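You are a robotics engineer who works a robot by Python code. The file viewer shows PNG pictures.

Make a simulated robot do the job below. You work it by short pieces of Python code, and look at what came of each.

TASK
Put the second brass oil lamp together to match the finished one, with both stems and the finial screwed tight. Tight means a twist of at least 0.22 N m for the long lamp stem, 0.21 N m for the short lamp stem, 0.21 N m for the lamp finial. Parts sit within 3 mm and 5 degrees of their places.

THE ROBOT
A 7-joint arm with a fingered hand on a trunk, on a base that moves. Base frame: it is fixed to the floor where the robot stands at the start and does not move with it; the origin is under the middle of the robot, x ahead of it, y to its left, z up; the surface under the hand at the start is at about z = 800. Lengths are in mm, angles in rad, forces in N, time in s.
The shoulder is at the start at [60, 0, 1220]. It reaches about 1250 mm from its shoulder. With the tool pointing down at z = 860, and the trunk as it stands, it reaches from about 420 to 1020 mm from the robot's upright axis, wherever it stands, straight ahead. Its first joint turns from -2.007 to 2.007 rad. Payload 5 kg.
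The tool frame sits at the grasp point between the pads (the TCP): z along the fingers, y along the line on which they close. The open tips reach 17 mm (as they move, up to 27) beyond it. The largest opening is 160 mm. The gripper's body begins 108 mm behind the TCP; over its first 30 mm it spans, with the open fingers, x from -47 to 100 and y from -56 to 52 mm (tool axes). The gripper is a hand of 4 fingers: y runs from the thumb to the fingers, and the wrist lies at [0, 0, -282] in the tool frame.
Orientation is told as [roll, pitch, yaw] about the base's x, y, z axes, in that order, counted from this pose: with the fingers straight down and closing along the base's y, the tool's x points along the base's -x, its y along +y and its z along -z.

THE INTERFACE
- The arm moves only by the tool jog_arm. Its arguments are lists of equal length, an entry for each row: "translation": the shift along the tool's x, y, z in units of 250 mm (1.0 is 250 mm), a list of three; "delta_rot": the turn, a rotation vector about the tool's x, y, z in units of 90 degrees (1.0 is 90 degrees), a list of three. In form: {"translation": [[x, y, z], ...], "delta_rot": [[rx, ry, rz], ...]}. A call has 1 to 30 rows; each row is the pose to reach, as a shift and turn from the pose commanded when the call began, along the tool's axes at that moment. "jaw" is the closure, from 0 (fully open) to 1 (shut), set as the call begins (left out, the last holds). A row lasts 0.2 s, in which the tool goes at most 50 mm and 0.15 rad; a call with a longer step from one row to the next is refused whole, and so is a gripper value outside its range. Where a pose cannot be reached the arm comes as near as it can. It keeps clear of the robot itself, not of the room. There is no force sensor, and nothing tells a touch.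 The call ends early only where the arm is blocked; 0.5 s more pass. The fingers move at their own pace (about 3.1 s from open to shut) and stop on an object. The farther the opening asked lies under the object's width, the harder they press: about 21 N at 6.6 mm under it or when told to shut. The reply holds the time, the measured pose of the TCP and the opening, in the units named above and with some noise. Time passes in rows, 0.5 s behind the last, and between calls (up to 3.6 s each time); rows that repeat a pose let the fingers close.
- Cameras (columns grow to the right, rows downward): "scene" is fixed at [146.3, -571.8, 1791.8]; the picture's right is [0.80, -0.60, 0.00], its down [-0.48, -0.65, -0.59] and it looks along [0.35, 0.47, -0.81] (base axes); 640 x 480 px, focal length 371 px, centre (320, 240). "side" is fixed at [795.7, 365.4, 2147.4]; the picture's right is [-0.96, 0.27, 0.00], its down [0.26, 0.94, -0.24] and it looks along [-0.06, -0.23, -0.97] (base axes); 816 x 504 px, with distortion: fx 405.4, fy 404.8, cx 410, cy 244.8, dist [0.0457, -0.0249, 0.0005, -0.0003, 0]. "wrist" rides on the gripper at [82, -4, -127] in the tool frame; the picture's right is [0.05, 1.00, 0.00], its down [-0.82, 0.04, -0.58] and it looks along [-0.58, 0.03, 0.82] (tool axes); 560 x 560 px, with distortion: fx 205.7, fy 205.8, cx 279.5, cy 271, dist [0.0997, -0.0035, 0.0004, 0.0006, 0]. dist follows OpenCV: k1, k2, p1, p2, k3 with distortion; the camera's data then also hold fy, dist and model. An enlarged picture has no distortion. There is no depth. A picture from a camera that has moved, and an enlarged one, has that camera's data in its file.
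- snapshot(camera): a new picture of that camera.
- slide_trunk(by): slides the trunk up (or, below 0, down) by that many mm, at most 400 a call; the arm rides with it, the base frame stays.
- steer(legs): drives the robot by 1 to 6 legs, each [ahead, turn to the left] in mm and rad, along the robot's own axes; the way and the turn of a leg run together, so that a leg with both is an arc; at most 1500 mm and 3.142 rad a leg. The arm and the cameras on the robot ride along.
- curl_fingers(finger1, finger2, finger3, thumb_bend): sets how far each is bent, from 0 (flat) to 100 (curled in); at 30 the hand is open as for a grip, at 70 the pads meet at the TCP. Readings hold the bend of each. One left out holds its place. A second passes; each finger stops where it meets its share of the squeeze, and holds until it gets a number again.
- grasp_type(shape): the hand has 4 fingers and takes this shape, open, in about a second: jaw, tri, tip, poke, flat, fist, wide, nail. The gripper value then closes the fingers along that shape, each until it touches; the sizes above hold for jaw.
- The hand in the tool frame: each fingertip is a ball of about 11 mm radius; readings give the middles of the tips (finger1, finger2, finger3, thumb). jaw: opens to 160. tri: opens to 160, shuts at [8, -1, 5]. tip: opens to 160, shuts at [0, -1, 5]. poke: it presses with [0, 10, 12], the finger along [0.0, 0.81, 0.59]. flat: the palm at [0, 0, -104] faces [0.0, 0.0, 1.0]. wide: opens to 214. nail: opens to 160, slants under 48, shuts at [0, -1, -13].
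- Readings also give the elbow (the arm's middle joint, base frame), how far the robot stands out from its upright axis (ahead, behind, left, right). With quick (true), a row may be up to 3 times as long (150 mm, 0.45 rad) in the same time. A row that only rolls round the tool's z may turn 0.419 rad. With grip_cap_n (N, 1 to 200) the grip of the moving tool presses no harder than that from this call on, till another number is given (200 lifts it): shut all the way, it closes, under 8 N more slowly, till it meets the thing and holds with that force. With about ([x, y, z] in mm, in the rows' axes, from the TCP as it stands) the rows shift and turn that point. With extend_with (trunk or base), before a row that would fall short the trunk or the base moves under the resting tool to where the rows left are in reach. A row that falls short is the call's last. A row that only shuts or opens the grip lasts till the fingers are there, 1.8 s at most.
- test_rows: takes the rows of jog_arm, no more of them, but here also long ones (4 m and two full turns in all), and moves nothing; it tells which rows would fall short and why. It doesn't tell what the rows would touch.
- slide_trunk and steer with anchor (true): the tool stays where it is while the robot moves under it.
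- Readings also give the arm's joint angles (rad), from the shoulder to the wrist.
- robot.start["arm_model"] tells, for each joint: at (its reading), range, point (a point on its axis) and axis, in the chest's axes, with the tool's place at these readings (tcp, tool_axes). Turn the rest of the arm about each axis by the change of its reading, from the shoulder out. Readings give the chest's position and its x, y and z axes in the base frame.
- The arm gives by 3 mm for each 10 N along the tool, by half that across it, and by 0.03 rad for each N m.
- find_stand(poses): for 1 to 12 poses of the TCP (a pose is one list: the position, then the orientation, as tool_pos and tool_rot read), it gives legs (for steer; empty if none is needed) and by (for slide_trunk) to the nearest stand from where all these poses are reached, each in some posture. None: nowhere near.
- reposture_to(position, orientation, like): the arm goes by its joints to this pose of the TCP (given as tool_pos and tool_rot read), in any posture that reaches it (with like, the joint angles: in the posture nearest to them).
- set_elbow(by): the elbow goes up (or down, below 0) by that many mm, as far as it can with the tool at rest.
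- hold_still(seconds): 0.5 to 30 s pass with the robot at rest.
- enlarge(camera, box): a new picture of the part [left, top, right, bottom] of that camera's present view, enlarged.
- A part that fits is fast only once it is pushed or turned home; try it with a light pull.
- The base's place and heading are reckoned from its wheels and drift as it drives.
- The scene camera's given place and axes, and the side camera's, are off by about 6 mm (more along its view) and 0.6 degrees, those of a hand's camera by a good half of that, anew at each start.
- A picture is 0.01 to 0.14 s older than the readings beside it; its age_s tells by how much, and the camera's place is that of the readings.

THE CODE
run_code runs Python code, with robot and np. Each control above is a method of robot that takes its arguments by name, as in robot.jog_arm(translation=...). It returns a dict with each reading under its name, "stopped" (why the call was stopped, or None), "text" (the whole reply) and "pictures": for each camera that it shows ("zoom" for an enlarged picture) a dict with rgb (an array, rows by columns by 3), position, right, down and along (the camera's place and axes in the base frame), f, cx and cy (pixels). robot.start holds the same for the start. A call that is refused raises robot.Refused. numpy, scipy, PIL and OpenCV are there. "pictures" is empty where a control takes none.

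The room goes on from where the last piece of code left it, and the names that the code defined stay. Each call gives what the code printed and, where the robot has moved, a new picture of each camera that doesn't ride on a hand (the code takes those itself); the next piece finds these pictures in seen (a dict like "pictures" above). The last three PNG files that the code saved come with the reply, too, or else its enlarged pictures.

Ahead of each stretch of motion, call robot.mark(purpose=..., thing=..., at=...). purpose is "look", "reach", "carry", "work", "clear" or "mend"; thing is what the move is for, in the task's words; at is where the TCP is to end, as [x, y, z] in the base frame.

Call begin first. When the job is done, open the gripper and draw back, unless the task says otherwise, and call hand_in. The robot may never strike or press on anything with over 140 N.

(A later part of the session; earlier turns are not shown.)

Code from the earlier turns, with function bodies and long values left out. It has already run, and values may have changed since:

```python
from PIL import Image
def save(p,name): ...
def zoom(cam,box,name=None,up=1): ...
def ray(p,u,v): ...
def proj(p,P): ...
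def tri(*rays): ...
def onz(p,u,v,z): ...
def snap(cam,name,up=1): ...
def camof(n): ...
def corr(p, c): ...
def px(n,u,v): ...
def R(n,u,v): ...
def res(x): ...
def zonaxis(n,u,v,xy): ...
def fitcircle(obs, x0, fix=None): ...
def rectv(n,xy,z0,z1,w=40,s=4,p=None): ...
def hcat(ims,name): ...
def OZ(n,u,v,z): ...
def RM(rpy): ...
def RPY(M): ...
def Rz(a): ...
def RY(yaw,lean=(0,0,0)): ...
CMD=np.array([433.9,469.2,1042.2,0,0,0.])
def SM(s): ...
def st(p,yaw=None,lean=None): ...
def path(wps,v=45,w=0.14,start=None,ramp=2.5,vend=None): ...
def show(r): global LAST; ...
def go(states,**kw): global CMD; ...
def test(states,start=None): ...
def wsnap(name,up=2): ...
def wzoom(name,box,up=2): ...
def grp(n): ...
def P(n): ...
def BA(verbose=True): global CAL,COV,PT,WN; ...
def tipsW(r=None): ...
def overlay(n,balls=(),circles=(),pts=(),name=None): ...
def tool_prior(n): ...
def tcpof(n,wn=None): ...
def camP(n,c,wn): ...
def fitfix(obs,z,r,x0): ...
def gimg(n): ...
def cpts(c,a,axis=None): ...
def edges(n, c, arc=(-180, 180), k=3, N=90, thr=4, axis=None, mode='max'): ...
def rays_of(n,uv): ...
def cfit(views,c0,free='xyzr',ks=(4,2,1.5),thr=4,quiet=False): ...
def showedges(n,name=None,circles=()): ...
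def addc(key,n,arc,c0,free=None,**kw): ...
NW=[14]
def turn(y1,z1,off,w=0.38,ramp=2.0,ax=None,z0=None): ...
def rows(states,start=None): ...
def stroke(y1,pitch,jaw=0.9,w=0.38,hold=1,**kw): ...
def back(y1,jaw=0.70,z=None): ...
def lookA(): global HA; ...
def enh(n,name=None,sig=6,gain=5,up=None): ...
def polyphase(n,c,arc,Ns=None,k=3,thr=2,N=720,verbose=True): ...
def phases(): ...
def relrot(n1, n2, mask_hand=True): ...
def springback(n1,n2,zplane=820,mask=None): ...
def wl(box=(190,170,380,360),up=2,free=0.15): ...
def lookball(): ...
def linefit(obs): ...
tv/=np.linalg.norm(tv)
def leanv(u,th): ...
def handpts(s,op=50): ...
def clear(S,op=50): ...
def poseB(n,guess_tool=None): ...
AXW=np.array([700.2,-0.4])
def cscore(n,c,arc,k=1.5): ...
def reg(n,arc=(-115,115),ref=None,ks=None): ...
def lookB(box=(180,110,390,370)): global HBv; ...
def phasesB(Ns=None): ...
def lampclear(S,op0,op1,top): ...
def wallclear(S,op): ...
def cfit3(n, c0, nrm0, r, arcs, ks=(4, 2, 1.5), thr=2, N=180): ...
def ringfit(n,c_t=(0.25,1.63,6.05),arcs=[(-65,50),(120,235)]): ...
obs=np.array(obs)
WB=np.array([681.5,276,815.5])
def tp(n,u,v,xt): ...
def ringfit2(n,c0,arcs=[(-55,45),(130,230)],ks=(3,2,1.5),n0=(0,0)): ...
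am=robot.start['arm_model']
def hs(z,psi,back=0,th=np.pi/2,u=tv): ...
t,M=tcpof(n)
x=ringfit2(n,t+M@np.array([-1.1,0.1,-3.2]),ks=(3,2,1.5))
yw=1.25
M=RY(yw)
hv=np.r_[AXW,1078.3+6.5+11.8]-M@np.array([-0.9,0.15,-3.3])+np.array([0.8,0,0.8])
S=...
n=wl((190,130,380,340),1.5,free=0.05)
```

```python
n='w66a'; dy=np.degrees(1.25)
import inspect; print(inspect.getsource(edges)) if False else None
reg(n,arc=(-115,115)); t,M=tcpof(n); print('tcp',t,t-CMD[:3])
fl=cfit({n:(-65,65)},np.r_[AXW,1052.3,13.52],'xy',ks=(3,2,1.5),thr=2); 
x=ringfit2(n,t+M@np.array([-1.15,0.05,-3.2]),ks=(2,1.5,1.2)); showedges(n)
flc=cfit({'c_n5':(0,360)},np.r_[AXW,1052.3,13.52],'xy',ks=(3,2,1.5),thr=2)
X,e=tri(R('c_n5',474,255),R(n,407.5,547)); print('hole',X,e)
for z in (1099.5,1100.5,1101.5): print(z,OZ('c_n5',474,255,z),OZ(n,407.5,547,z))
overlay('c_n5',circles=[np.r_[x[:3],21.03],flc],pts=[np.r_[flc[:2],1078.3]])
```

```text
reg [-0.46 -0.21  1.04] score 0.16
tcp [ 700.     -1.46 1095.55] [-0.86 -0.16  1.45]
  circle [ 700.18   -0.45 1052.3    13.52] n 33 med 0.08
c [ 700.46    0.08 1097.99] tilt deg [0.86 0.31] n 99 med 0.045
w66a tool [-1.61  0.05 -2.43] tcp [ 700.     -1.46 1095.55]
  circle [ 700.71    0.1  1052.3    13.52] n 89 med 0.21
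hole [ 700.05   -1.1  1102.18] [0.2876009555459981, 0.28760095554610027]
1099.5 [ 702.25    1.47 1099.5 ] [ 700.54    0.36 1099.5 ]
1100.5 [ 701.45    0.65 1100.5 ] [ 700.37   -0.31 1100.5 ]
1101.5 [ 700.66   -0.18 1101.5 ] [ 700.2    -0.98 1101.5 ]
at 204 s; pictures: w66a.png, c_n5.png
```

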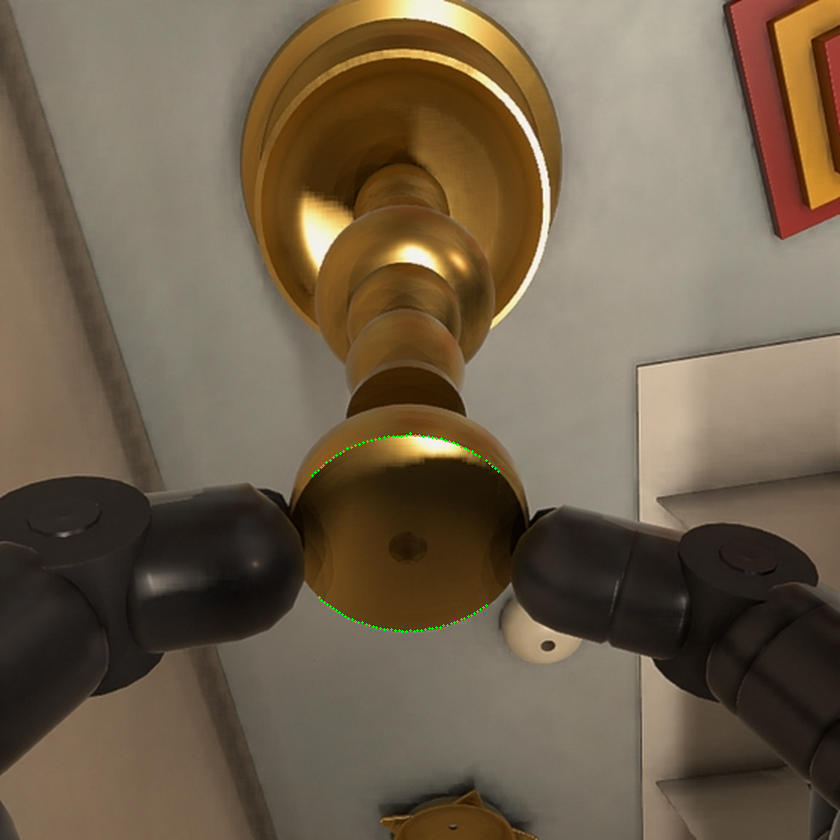

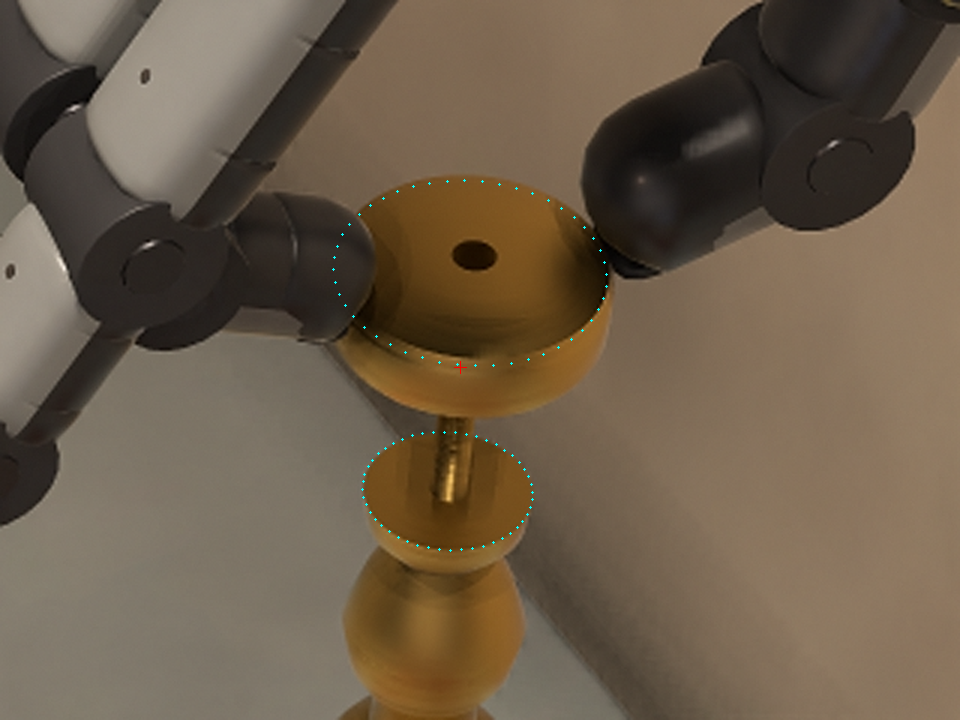

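```python
S=path([st(CMD[:3]+np.array([0,0,-14]))],v=4,ramp=1.5); print(len(S))
robot.mark(purpose='carry',thing='flat brass ring',at=[700.9,-1.3,1060])
r=go(S)
def holechk(n):
    p=P(n); im=np.asarray(p['rgb']).astype(float)
    t,M=tcpof(n); x=ringfit2(n,t+M@np.array([-1.3,0.05,-2.9]),ks=(2,1.5,1.2)); return x
n=wl((190,130,380,340),1.5,free=0.05); reg(n,arc=(-115,115)); t,M=tcpof(n); print('tcp',t,t-CMD[:3]); x=holechk(n); showedges(n)
zoom('scene',[328,145,381,185],'c_n6',1.5)
```

```text
5
t 205.4 pos [700.6, -1.4, 1079.2] rot [0.003, -0.002, 1.248] err [-0.26 -0.1  -0.9 ] [ 2.8  2.2 -2. ] w 33.4 stop None
  tips [[30.2, 107.8, -0.9], [0.1, 28.2, -11.1], [-30.0, 95.3, 4.1], [0.0, -30.4, -12.9]] bend [15.0, 66.0, 27.0, 52.0]
  q [0.398, 0.539, 0.517, 1.827, -0.339, 0.866, -2.539] elbow [334.6, -93.0, 1630.3] chest [0.6, 0.9, 1220.4]
w67a 2.75 times; it has an f, cx and cy of its own (560, 560, 3) 566.3 265.9 372.3
reg [-0.09 -0.69 -0.61] score 0.18
tcp [ 700.28   -2.37 1079.3 ] [-0.58 -1.07 -0.8 ]
c [ 700.65   -0.98 1081.92] tilt deg [2.07 0.33] n 99 med 0.046
w67a tool [-1.44  0.1  -2.62] tcp [ 700.28   -2.37 1079.3 ]
c_n6 12.00 times; it has an f, cx and cy of its own (480, 640, 3) 4452.1 -94.0 1140.0
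at 205 s; pictures: scene, side, w67a.png, c_n6.png
```

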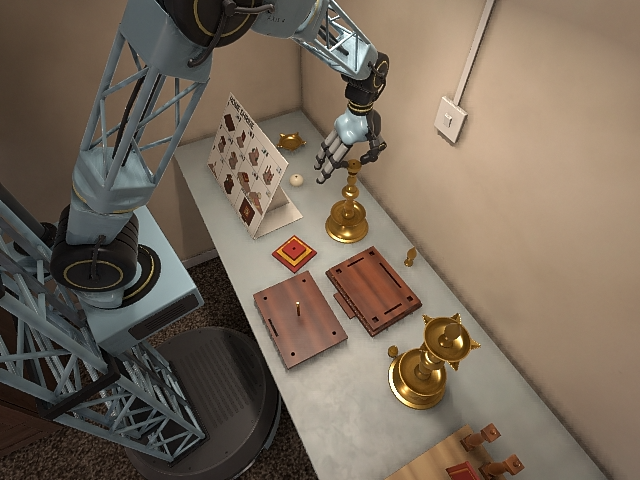

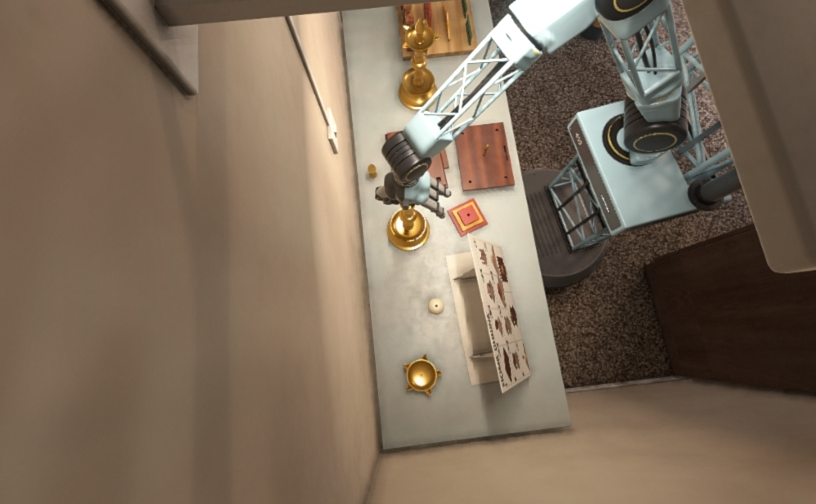

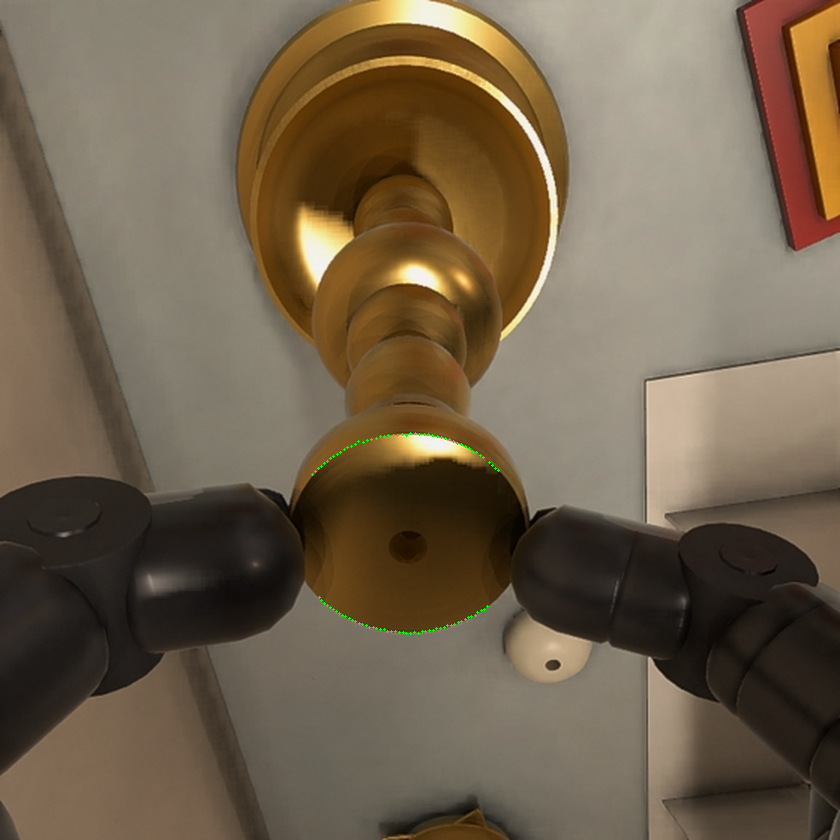

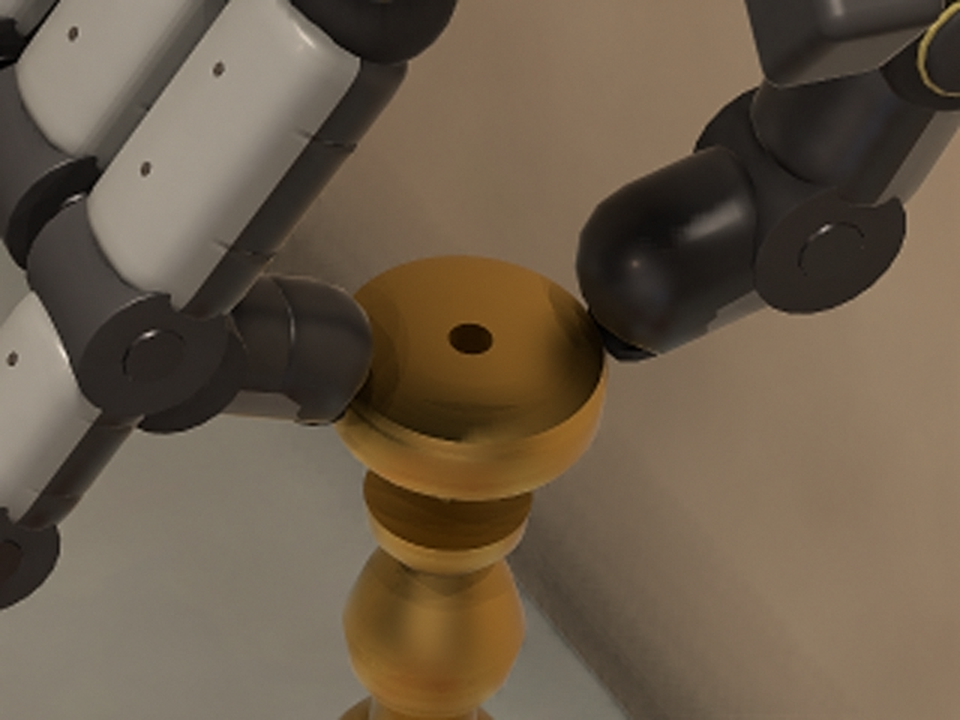

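```python
S=path([st([700.8,-0.7,1072]),st([700.8,-0.6,1061.6])],v=5,ramp=1.5); print(len(S))
robot.mark(purpose='carry',thing='flat brass ring',at=S[-1][:3].tolist())
r=go(S)
n=wl((190,130,380,340),1.5,free=0.05); reg(n,arc=(-115,115)); t,M=tcpof(n); print('tcp',t,t-CMD[:3]); x=holechk(n); showedges(n)
zoom('scene',[328,148,381,188],'c_n7',1.5)
```

```text
5
t 206.9 pos [700.4, -0.4, 1063.2] rot [0.001, -0.002, 1.248] err [-0.4  0.2  1.6] [ 2.2  0.3 -2. ] w 12.9 stop None
  tips [[29.7, 118.6, -10.6], [-0.3, 14.5, -13.9], [-29.7, 123.6, -14.9], [-0.7, -18.8, -15.5]] bend [5.0, 73.0, 2.0, 57.0]
  q [0.389, 0.559, 0.506, 1.836, -0.353, 0.836, -2.529] elbow [342.5, -89.0, 1622.4] chest [0.1, 0.9, 1220.5]
w68a 2.75 times; it has an f, cx and cy of its own (560, 560, 3) 566.3 265.9 372.3
reg [ 0.21 -0.24  0.12] score 0.13
tcp [ 700.02   -1.6  1063.47] [-0.78 -1.    1.87]
c [ 699.96   -1.9  1068.75] tilt deg [5.6  1.19] n 81 med 0.07
w68a tool [ 0.29 -0.04 -5.28] tcp [ 700.02   -1.6  1063.47]
c_n7 12.00 times; it has an f, cx and cy of its own (480, 640, 3) 4452.1 -94.0 1104.0
at 207 s; pictures: scene, side, w68a.png, c_n7.png
```

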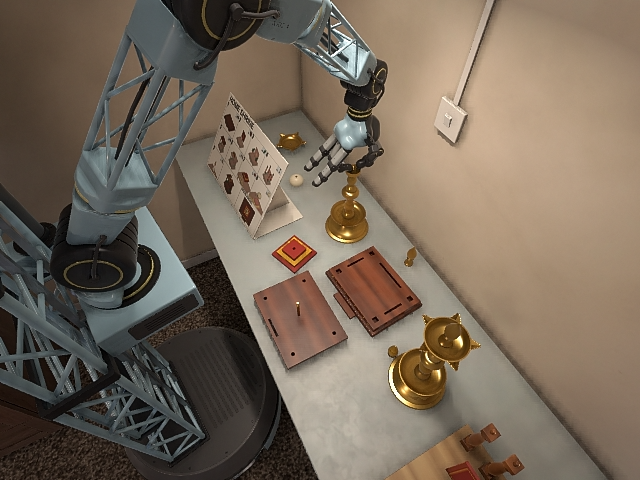

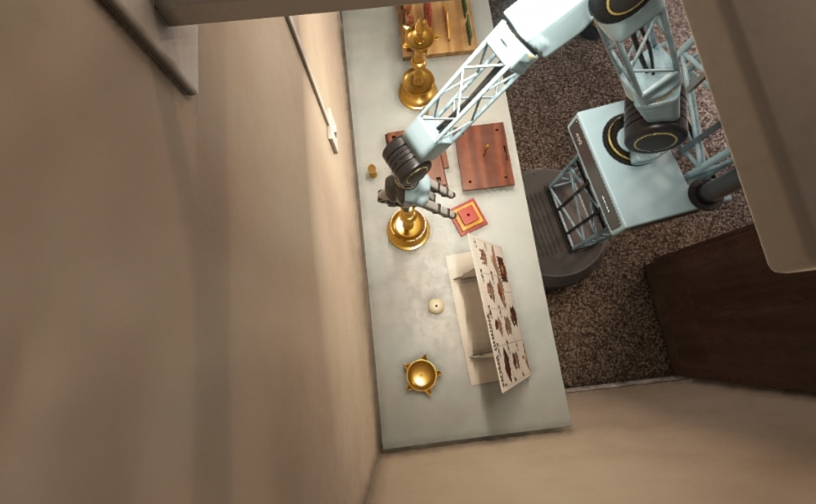

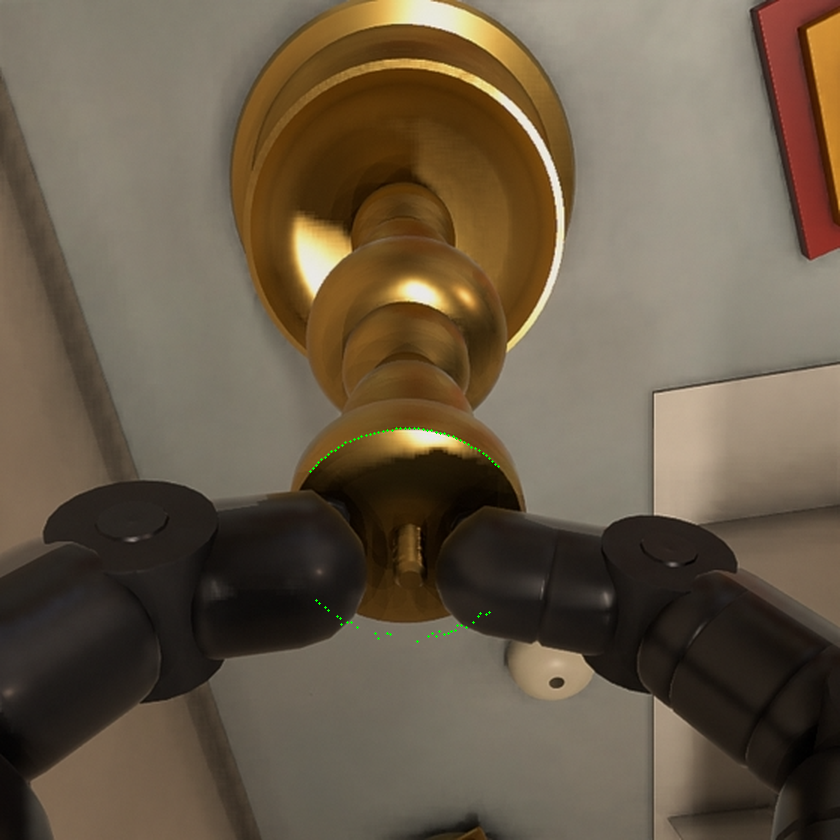

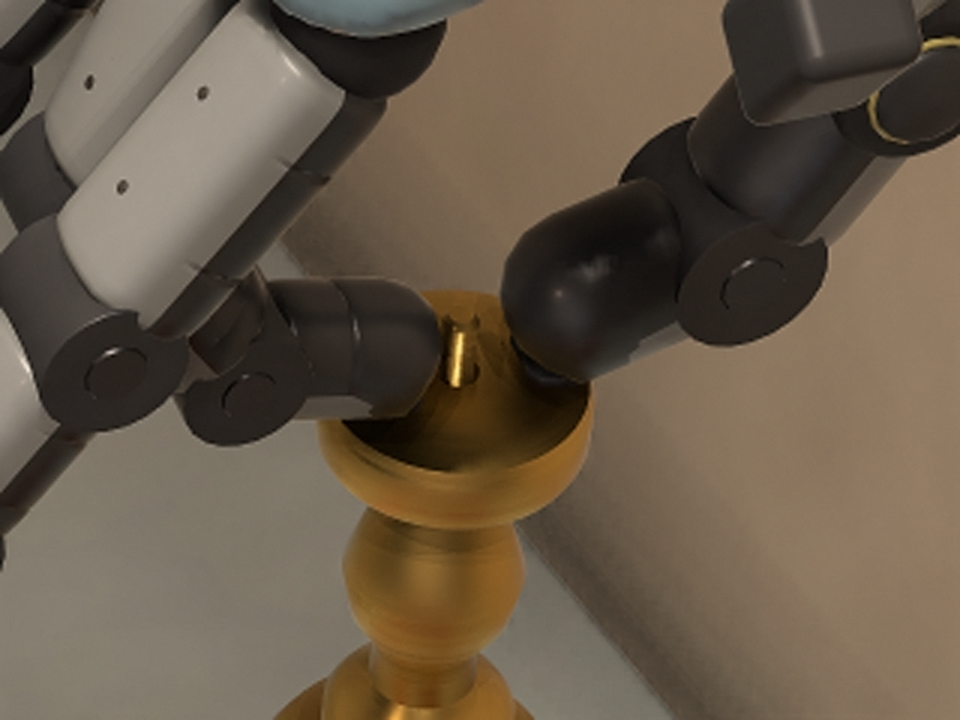

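```python
UY=np.array([0.,1.]); RC=np.r_[AXW,1058.2]
def hp(c,psi,th=np.pi/2,ct=(0,-0.95,4)):
    s=np.r_[0,0,0,psi,leanv(UY,th)]; s[:3]=np.array(c)-SM(s)@np.array(ct,float); return s
s1=st([700.8,-0.6,1067])
W=[hp(RC+[0,3,7],1.38,0.5),hp(RC+[0,3,4],1.5,1.1),hp(RC+[0,0,0.8],np.pi/2)]
S=path(W,v=20,w=0.135,start=s1,ramp=2.5); print(len(S))
test(S); clear(S,100); wallclear(S,100)
test([S[-1],hp(RC+[0,0,35],np.pi/2),hp(RC+[0,30,55],1.0),hp(RC+[0,60,60],0),hp(RC+[0,30,55],-1.0),hp(RC+[0,0,35],-np.pi/2),hp(RC,-np.pi/2)])
```

```text
14
14 every row is in reach
fingertips at the last pose, as now bent (base frame): [[579.0, 13.0, 1088.0], [683.0, 16.0, 1058.0], [574.0, 17.0, 1028.0], [717.0, 18.0, 1058.0]]
{'wall': (73.3, 'thumbk', 0), 'left': (341.5, 'wrist', 12), 'table': (189.0, 'box', 13), 'cardtop': (53.0, 'f3', 1)}
wall (np.float64(75.8), 'thumb', 0)
7 every row is in reach
fingertips at the last pose, as now bent (base frame): [[819.0, 14.0, 1028.0], [715.0, 16.0, 1058.0], [824.0, 18.0, 1088.0], [681.0, 18.0, 1058.0]]
at 207 s; pictures: scene, side
```

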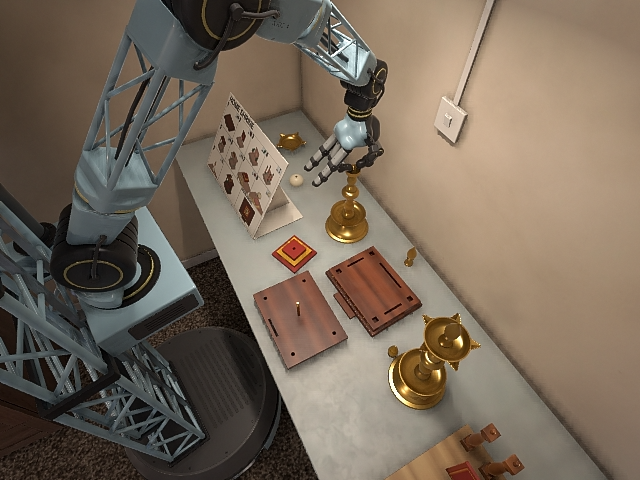

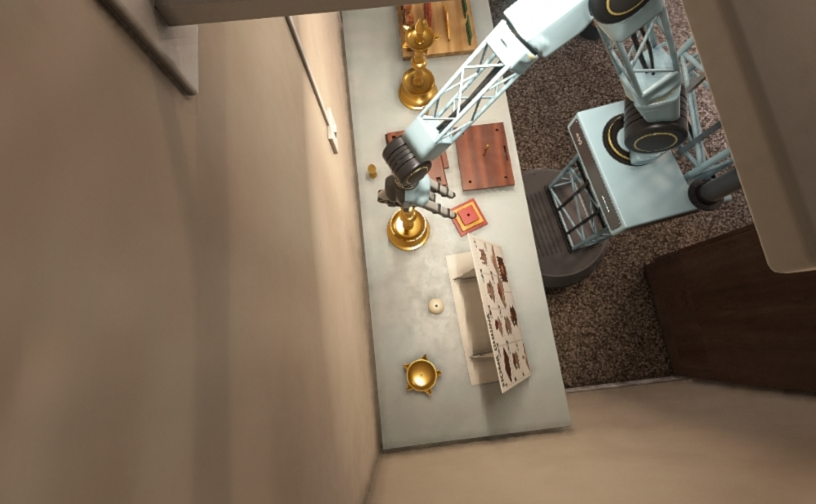

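```python
robot.mark(purpose='mend',thing='flat brass ring',at=hp(RC,np.pi/2)[:3].tolist())
r=go([st([700.8,-0.6,1065]),s1,s1,s1],jaw=0.55)
r=robot.grasp_type(shape='tip'); show(r)
S=path(W[:2],v=20,w=0.135,ramp=2.5); print(len(S))
r=go(S,jaw=0.58)
wsnap('w69f',1.5)
```

```text
t 208.2 pos [698.2, -0.7, 1066.2] rot [0.003, -0.002, 1.248] err [-2.6 -0.1 -0.8] [ 2.8  2.2 -2. ] w 97.1 stop None
  tips [[29.1, 124.7, -14.8], [-0.1, 47.1, 6.3], [-29.7, 122.5, -14.3], [-0.2, -50.6, 3.3]] bend [2.0, 52.0, 2.0, 42.0]
  q [0.379, 0.55, 0.49, 1.838, -0.337, 0.838, -2.541] elbow [340.8, -90.0, 1627.1] chest [1.0, -0.4, 1220.4]
t 209.1 pos [698.2, -0.6, 1066.2] rot [0.003, -0.002, 1.248] err [-2.6  0.  -0.8] [ 2.8  2.2 -2. ] w 159.1 stop None
  tips [[29.1, 124.7, -14.8], [0.2, 89.7, 5.4], [-29.7, 122.5, -14.3], [0.4, -89.9, 5.1]] bend [2.0, 30.0, 2.0, 32.0]
  q [0.379, 0.55, 0.49, 1.838, -0.337, 0.838, -2.541] elbow [340.8, -90.0, 1627.1] chest [1.0, -0.3, 1220.4]
11
t 211.8 pos [698.3, 6.4, 1063.6] rot [-0.143, 1.098, 1.409] err [-0.95  0.2  -0.35] [-3.2 -1.8 -2.4] w 67.6 stop None
  tips [[29.1, 124.7, -14.8], [0.0, 42.9, 6.0], [-31.0, 121.6, -12.2], [-0.3, -46.5, 4.0]] bend [1.0, 54.0, 3.0, 53.0]
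  q [-0.295, 0.794, 0.12, 1.73, -1.054, 1.457, -2.042] elbow [428.4, 116.2, 1540.6] chest [1.0, -0.1, 1220.4]
at 212 s; pictures: scene, side, w69f.png
```

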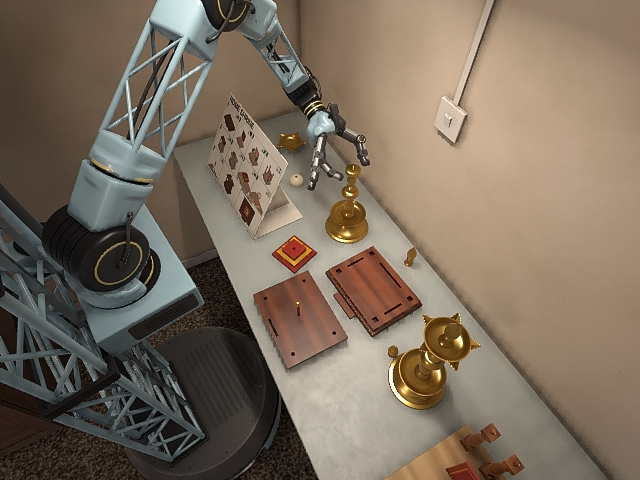

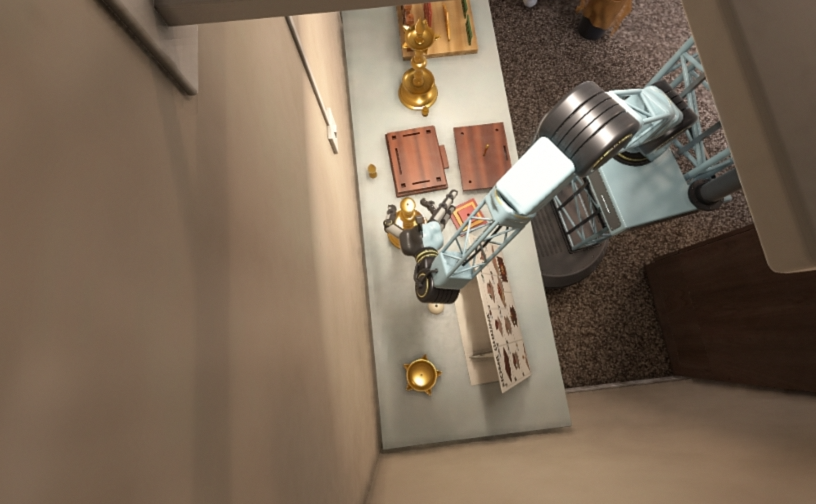

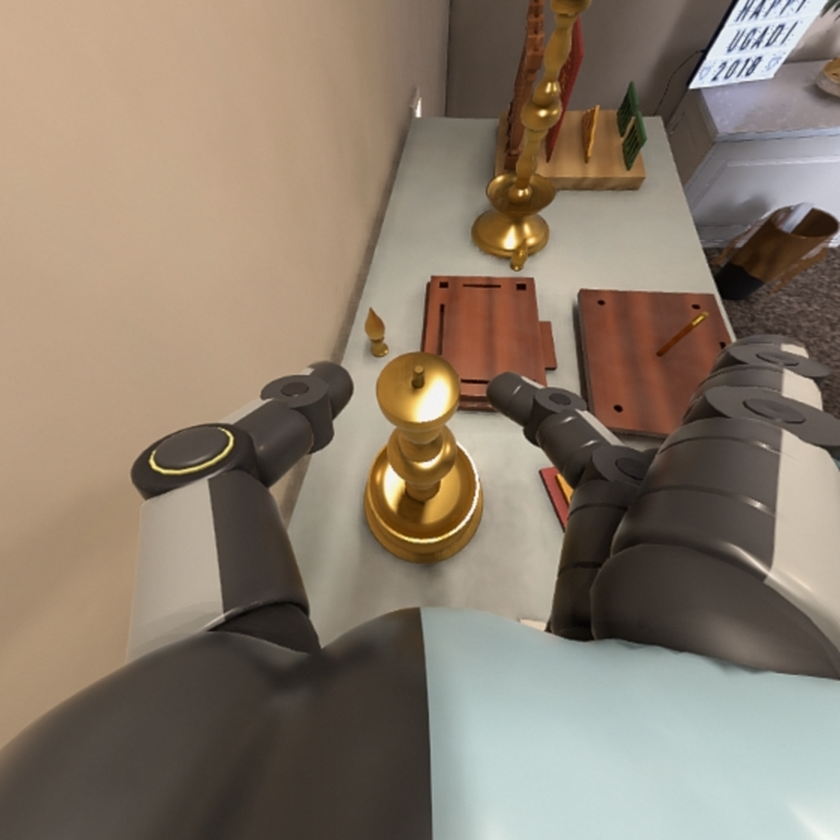

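```python
S=path([hp(RC+[0,0,0.6],np.pi/2)],v=20,w=0.135,ramp=1.5); print(len(S))
robot.mark(purpose='mend',thing='flat brass ring',at=S[-1][:3].tolist())
r=go(S)
wsnap('w70f',1.5)
u,v=proj(P('w70f'),np.array([[525.6,-502.3,1060]]))[0]; print(u,v)
wzoom('w70b',[int(u-25),int(v-28),int(u+25),int(v+22)],2)
NW[0]=70; n=wl((210,200,350,340),1.5,free=0.05)
```

```text
5
t 213.3 pos [698.5, 3.1, 1058.2] rot [-1.735, 1.568, -0.165] err [-0.75 -0.5  -0.6 ] [-0.5 -2.8 -0.8] w 67.8 stop None
  tips [[29.1, 124.7, -14.8], [0.2, 44.0, 6.1], [-29.7, 124.7, -14.6], [-0.3, -46.5, 4.0]] bend [1.0, 53.0, 1.0, 53.0]
  q [-0.438, 1.016, -0.024, 1.644, -1.182, 1.745, -2.019] elbow [463.9, 187.7, 1447.5] chest [1.0, 0.1, 1220.4]
344.5902100148813 161.61494216145303
w70b 11.50 times; it has an f, cx and cy of its own (560, 560, 3) 2366.5 -434.8 1529.3
w70a 4.04 times; it has an f, cx and cy of its own (560, 560, 3) 832.0 278.1 283.9
at 213 s; pictures: scene, side, w70f.png, w70b.png, w70a.png
```

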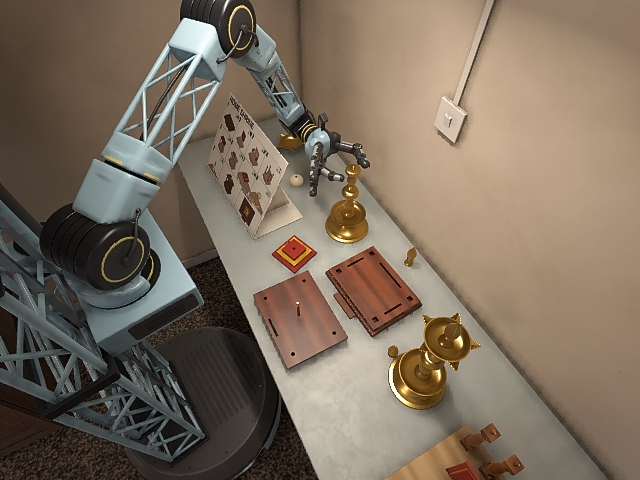

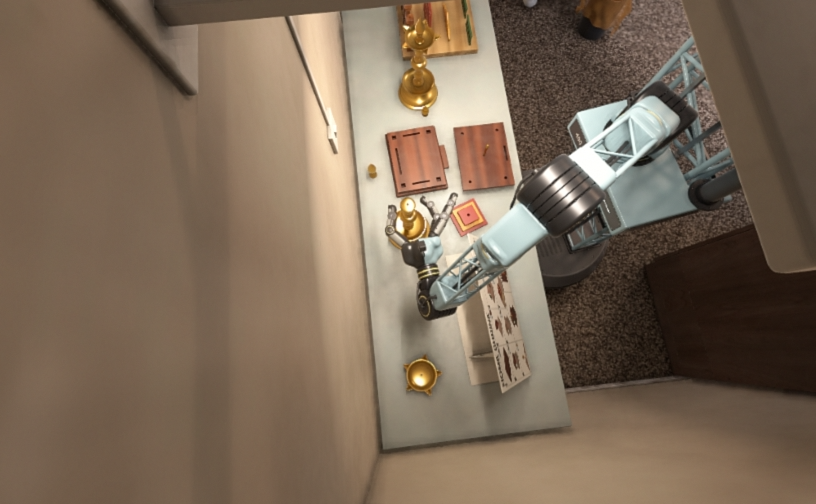

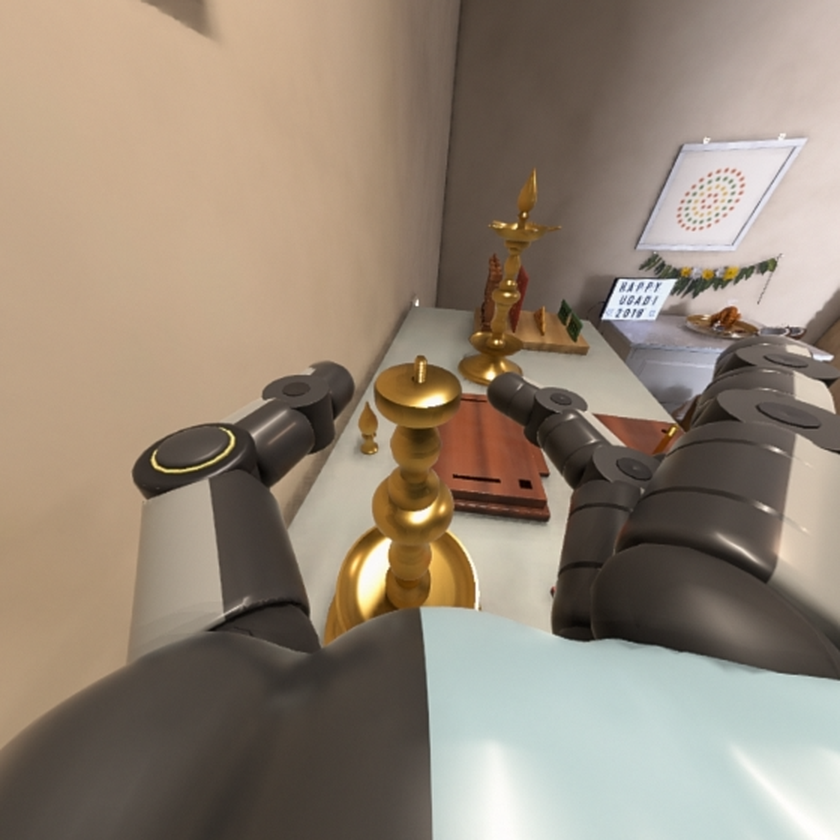

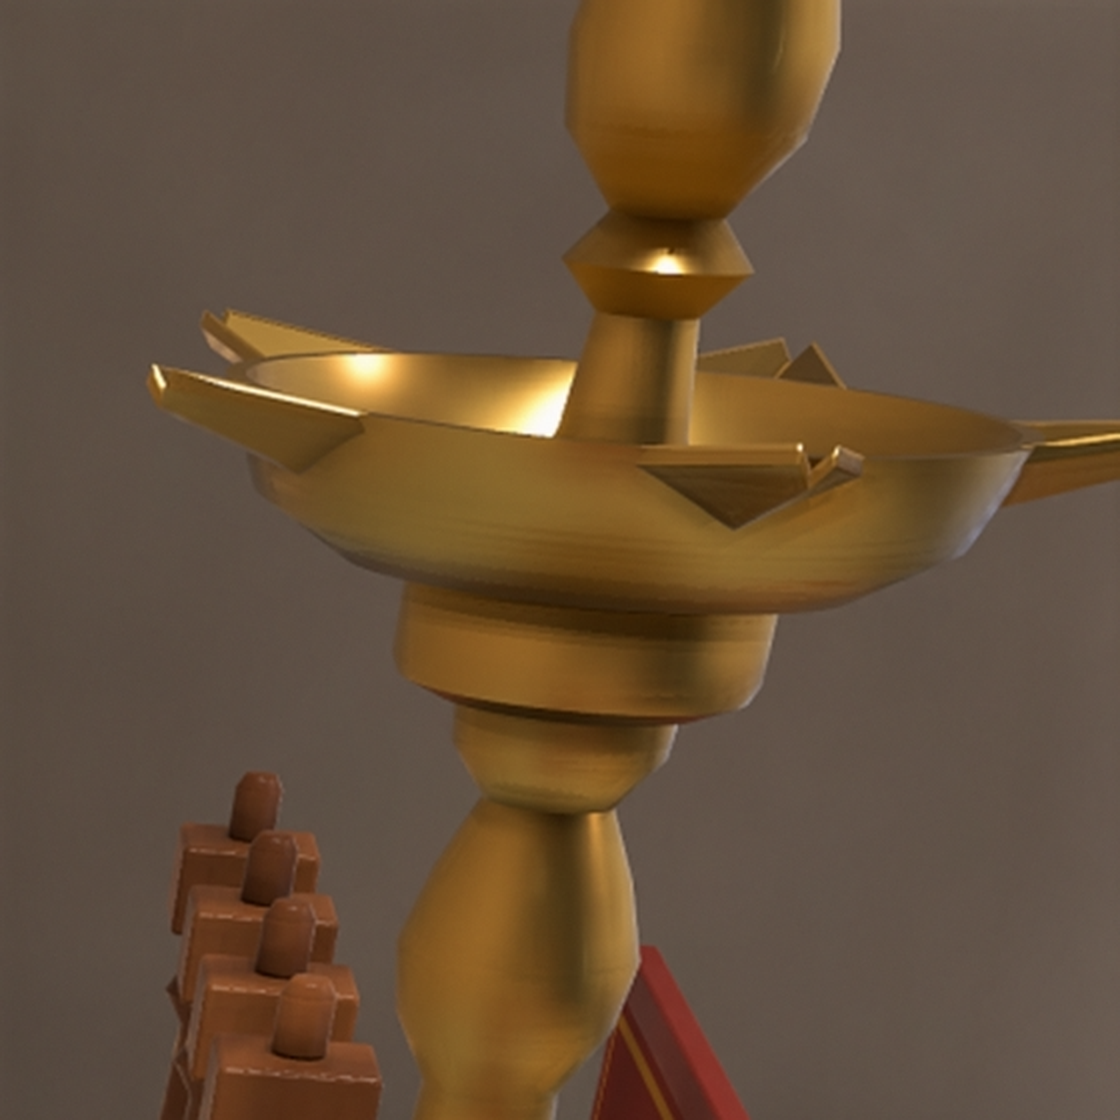

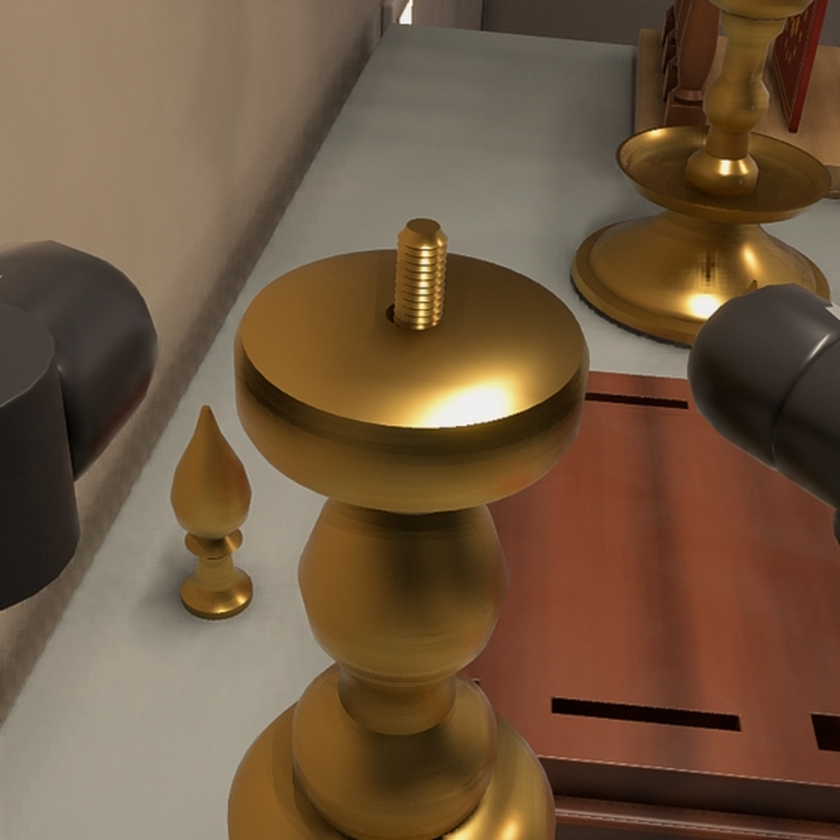

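```python
n='w70a'; t,M=tcpof(n); print('tcp',t,t-CMD[:3])
o,d=R(n,412,345); c0=o+d*(1064-o[2])/d[2]; print(c0)
x=cfit3(n,c0,[0,0],20.9,[(15,165),(195,250),(290,345)],ks=(5,3,2,1.5)); print('tool',M.T@(x[:3]-t)); showedges(n)
a=rectv('w70b',[525.6,-502.3],1030,1095,w=32,s=12); b=rectv('w70a',x[:2],1030,1095,w=32,s=12)
im=Image.new('RGB',(a.width*2,a.height)); im.paste(a,(0,0)); im.paste(b,(a.width,0)); im.save('cmp.png')
print(tri(R(n,423,225),R('c_r4',819.5,408)))
```

```text
tcp [ 698.39    2.67 1058.93] [-0.86 -0.93  0.13]
[ 700.85    3.21 1064.  ]
c [ 700.87    9.58 1065.16] tilt deg [-292.68   10.91] n 123 med 0.092
tool [ 6.22 -2.5  -6.91]
(array([ 700.36,    0.15, 1078.57]), [0.12456331110820608, 0.1245633111082725])
at 213 s; pictures: w70a.png, cmp.png
```

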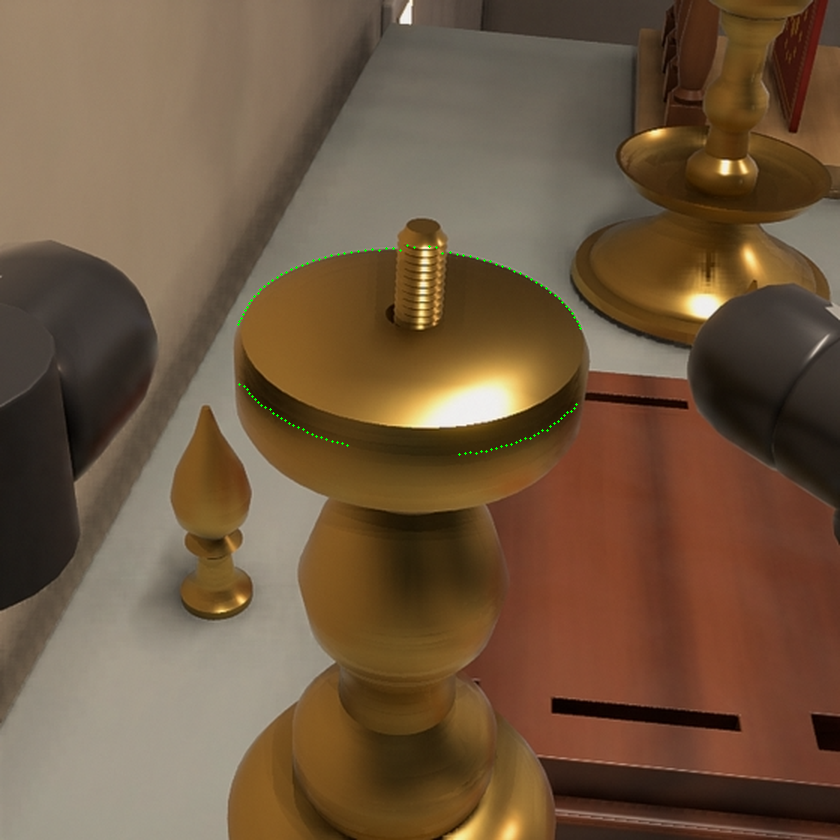

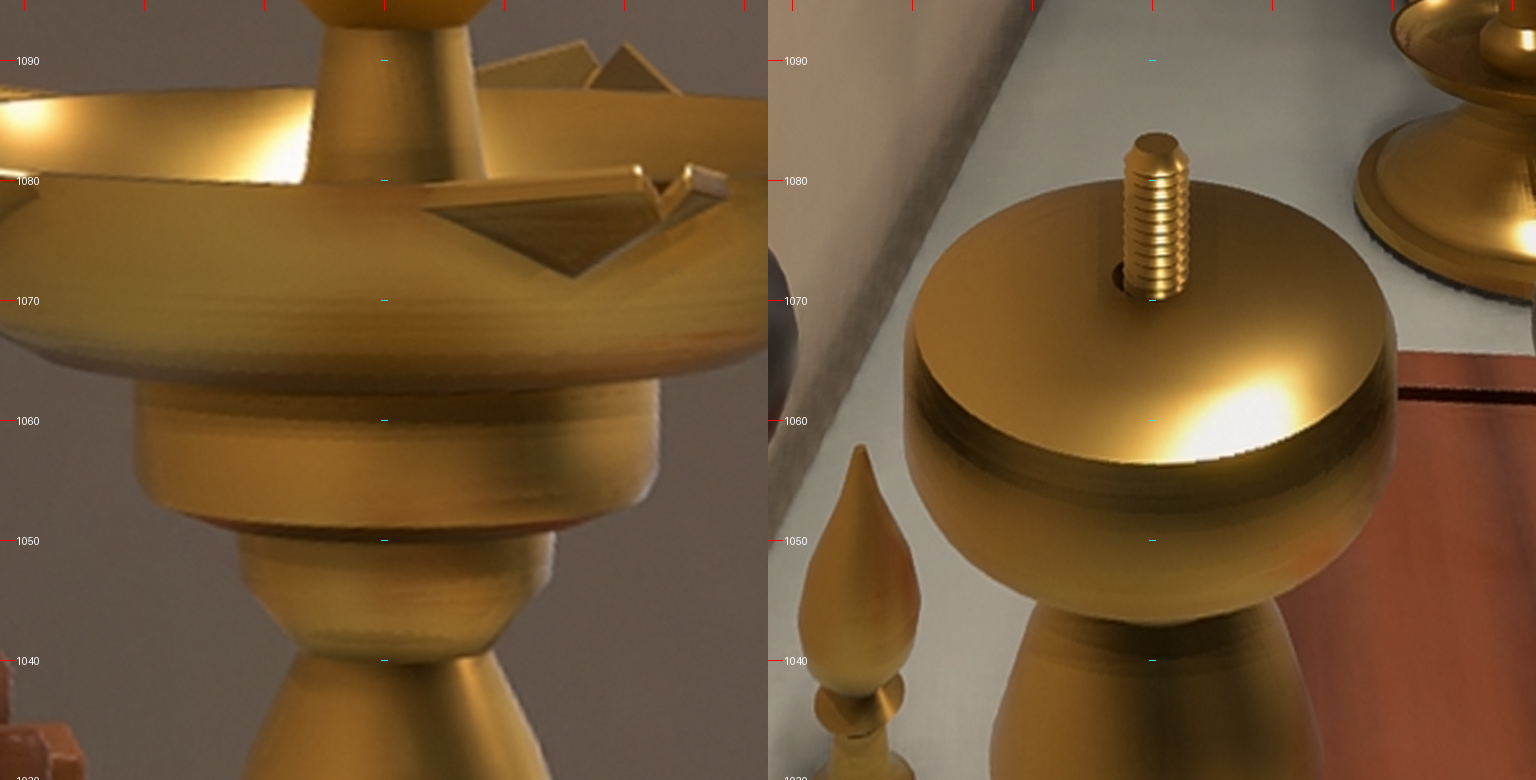

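```python
s=CMD.copy(); s[:3]+=np.array([1.3,1.0,-0.4])
robot.mark(purpose='mend',thing='flat brass ring',at=s[:3].tolist())
r=go([s]*7,jaw=1.0,grip_cap_n=11)
n=wl((210,200,350,340),1.5,free=0.05)
t,M=tcpof(n); print('tcp',t,t-CMD[:3])
x=cfit3(n,np.r_[700.7,0.2,1064.3],[0,0],20.95,[(35,145),(215,255),(285,325)],ks=(3,2,1.5)); print('tool',M.T@(x[:3]-t)); showedges(n)
zoom('scene',[328,148,381,188],'c_n8',1.5)
```

```text
t 215.2 pos [698.4, 4.1, 1058.2] rot [-1.623, 1.569, -0.05] err [-2.15 -0.5  -0.2 ] [-0.1 -1.8  2.2] w 38.4 stop None
  tips [[29.9, 117.3, -8.7], [0.5, 29.2, 6.5], [-30.0, 117.8, -8.8], [-0.6, -33.0, 3.4]] bend [7.0, 61.0, 7.0, 60.0]
  q [-0.438, 1.018, -0.024, 1.641, -1.182, 1.747, -2.021] elbow [465.8, 188.1, 1447.4] chest [1.1, -0.2, 1220.4]
w71a 4.04 times; it has an f, cx and cy of its own (560, 560, 3) 832.0 278.1 283.9
tcp [ 698.37    3.89 1058.39] [-2.18 -0.71 -0.01]
c [ 699.12    0.2  1063.92] tilt deg [0.12 0.01] n 95 med 0.038
tool [ 5.53 -0.75  3.7 ]
c_n8 12.00 times; it has an f, cx and cy of its own (480, 640, 3) 4452.1 -94.0 1104.0
at 215 s; pictures: scene, side, w71a.png, c_n8.png
```

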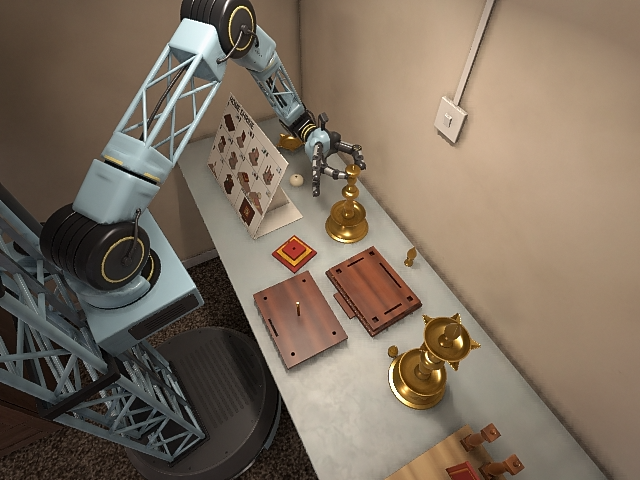

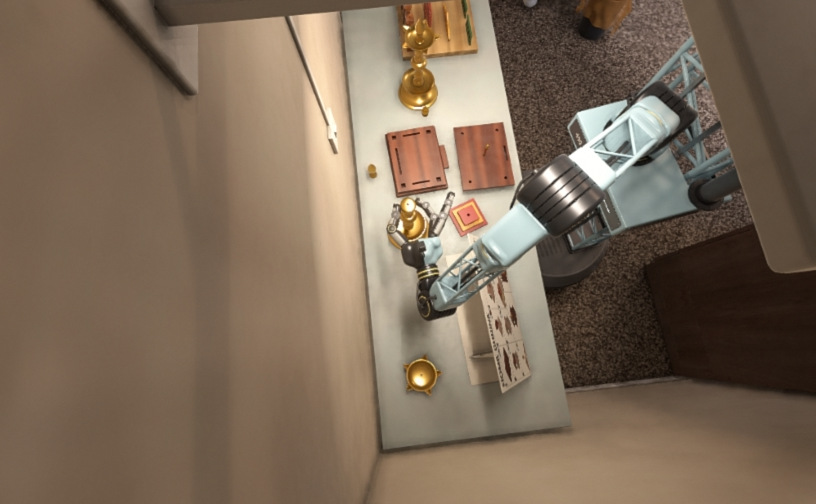

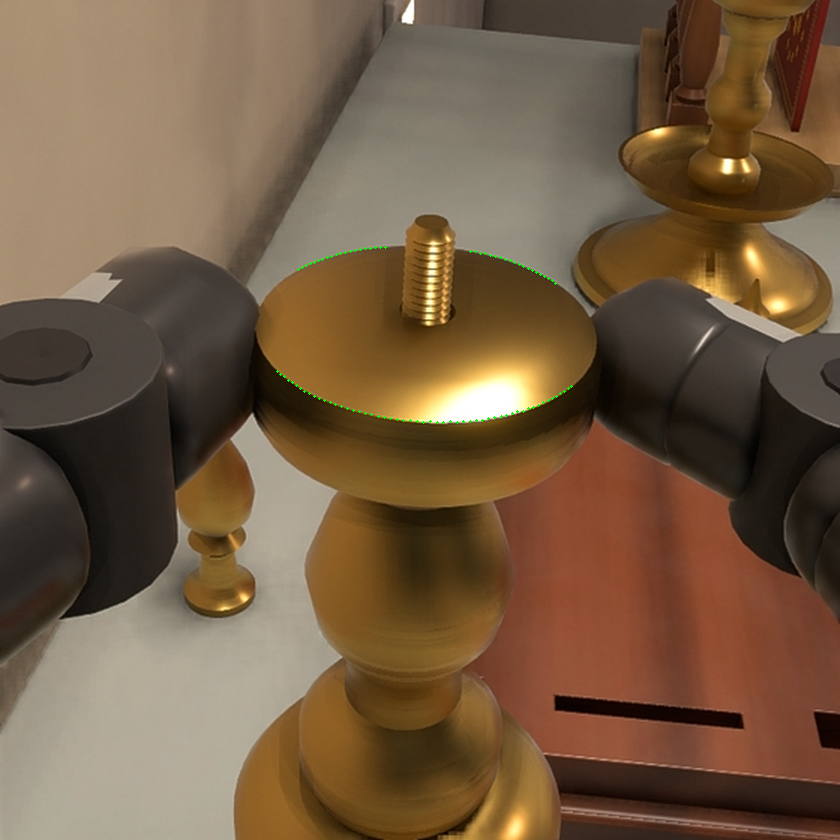

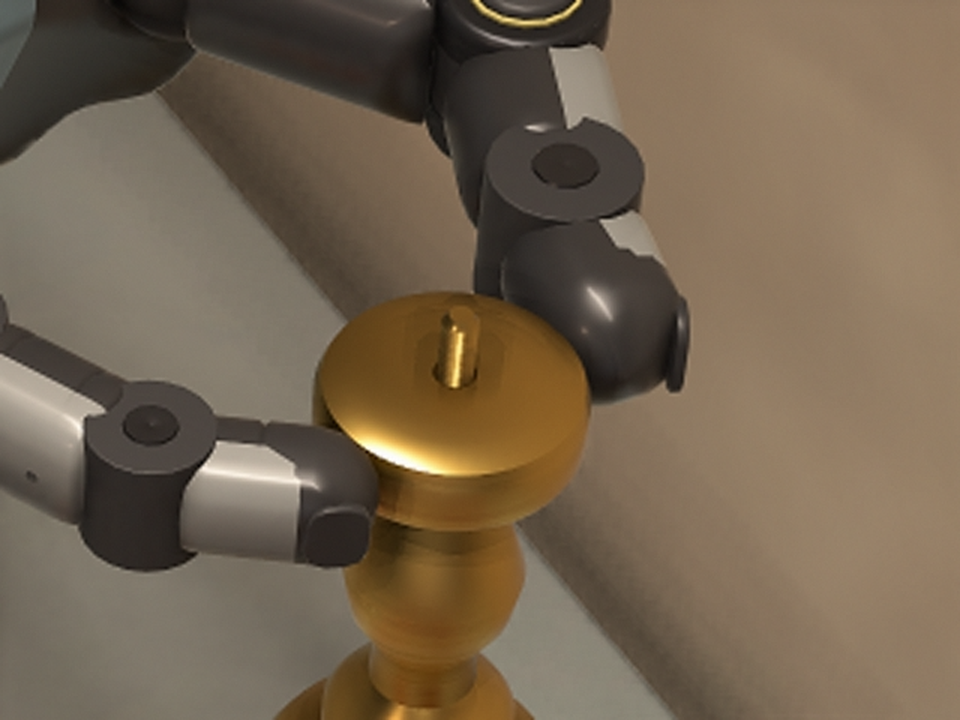

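```python
S=path([st(CMD[:3]+np.array([-0.6,-0.2,6])),st(CMD[:3]+np.array([-0.6,-0.2,34]))],v=6,ramp=2); print(len(S))
robot.mark(purpose='mend',thing='flat brass ring',at=S[-1][:3].tolist())
r=go(S)
def sidefit(n,ct,arcs=[(35,145),(215,325)],r=20.95,ks=(3,2,1.5)):
    t,M=tcpof(n); x=cfit3(n,t+M@np.array(ct),[0,0],r,arcs,ks=ks); print('tool',M.T@(x[:3]-t),'tcp',t,t-CMD[:3]); showedges(n); return x
n=wl((210,200,350,340),1.5,free=0.05); x=sidefit(n,[5.53,-0.75,3.7])
```

```text
8
t 217.3 pos [698.2, 2.9, 1091.3] rot [-1.359, 1.569, 0.214] err [-1.75 -1.5  -1.1 ] [ 0.4 -1.8  2.2] w 38.0 stop None
  tips [[30.3, 97.7, 3.9], [0.5, 29.2, 6.5], [-30.0, 98.6, 2.5], [-0.1, -31.6, 4.1]] bend [23.0, 61.0, 23.0, 60.0]
  q [-0.442, 0.96, -0.03, 1.665, -1.187, 1.756, -2.054] elbow [450.6, 184.8, 1469.4] chest [1.2, -0.1, 1220.4]
w72a 4.04 times; it has an f, cx and cy of its own (560, 560, 3) 832.0 278.1 283.9
c [ 698.8    -0.73 1097.71] tilt deg [-0.01 -0.01] n 110 med 0.046
tool [ 5.63 -0.57  3.26] tcp [ 698.23    2.52 1092.08] [-1.72 -1.88 -0.32]
at 217 s; pictures: scene, side, w72a.png
```

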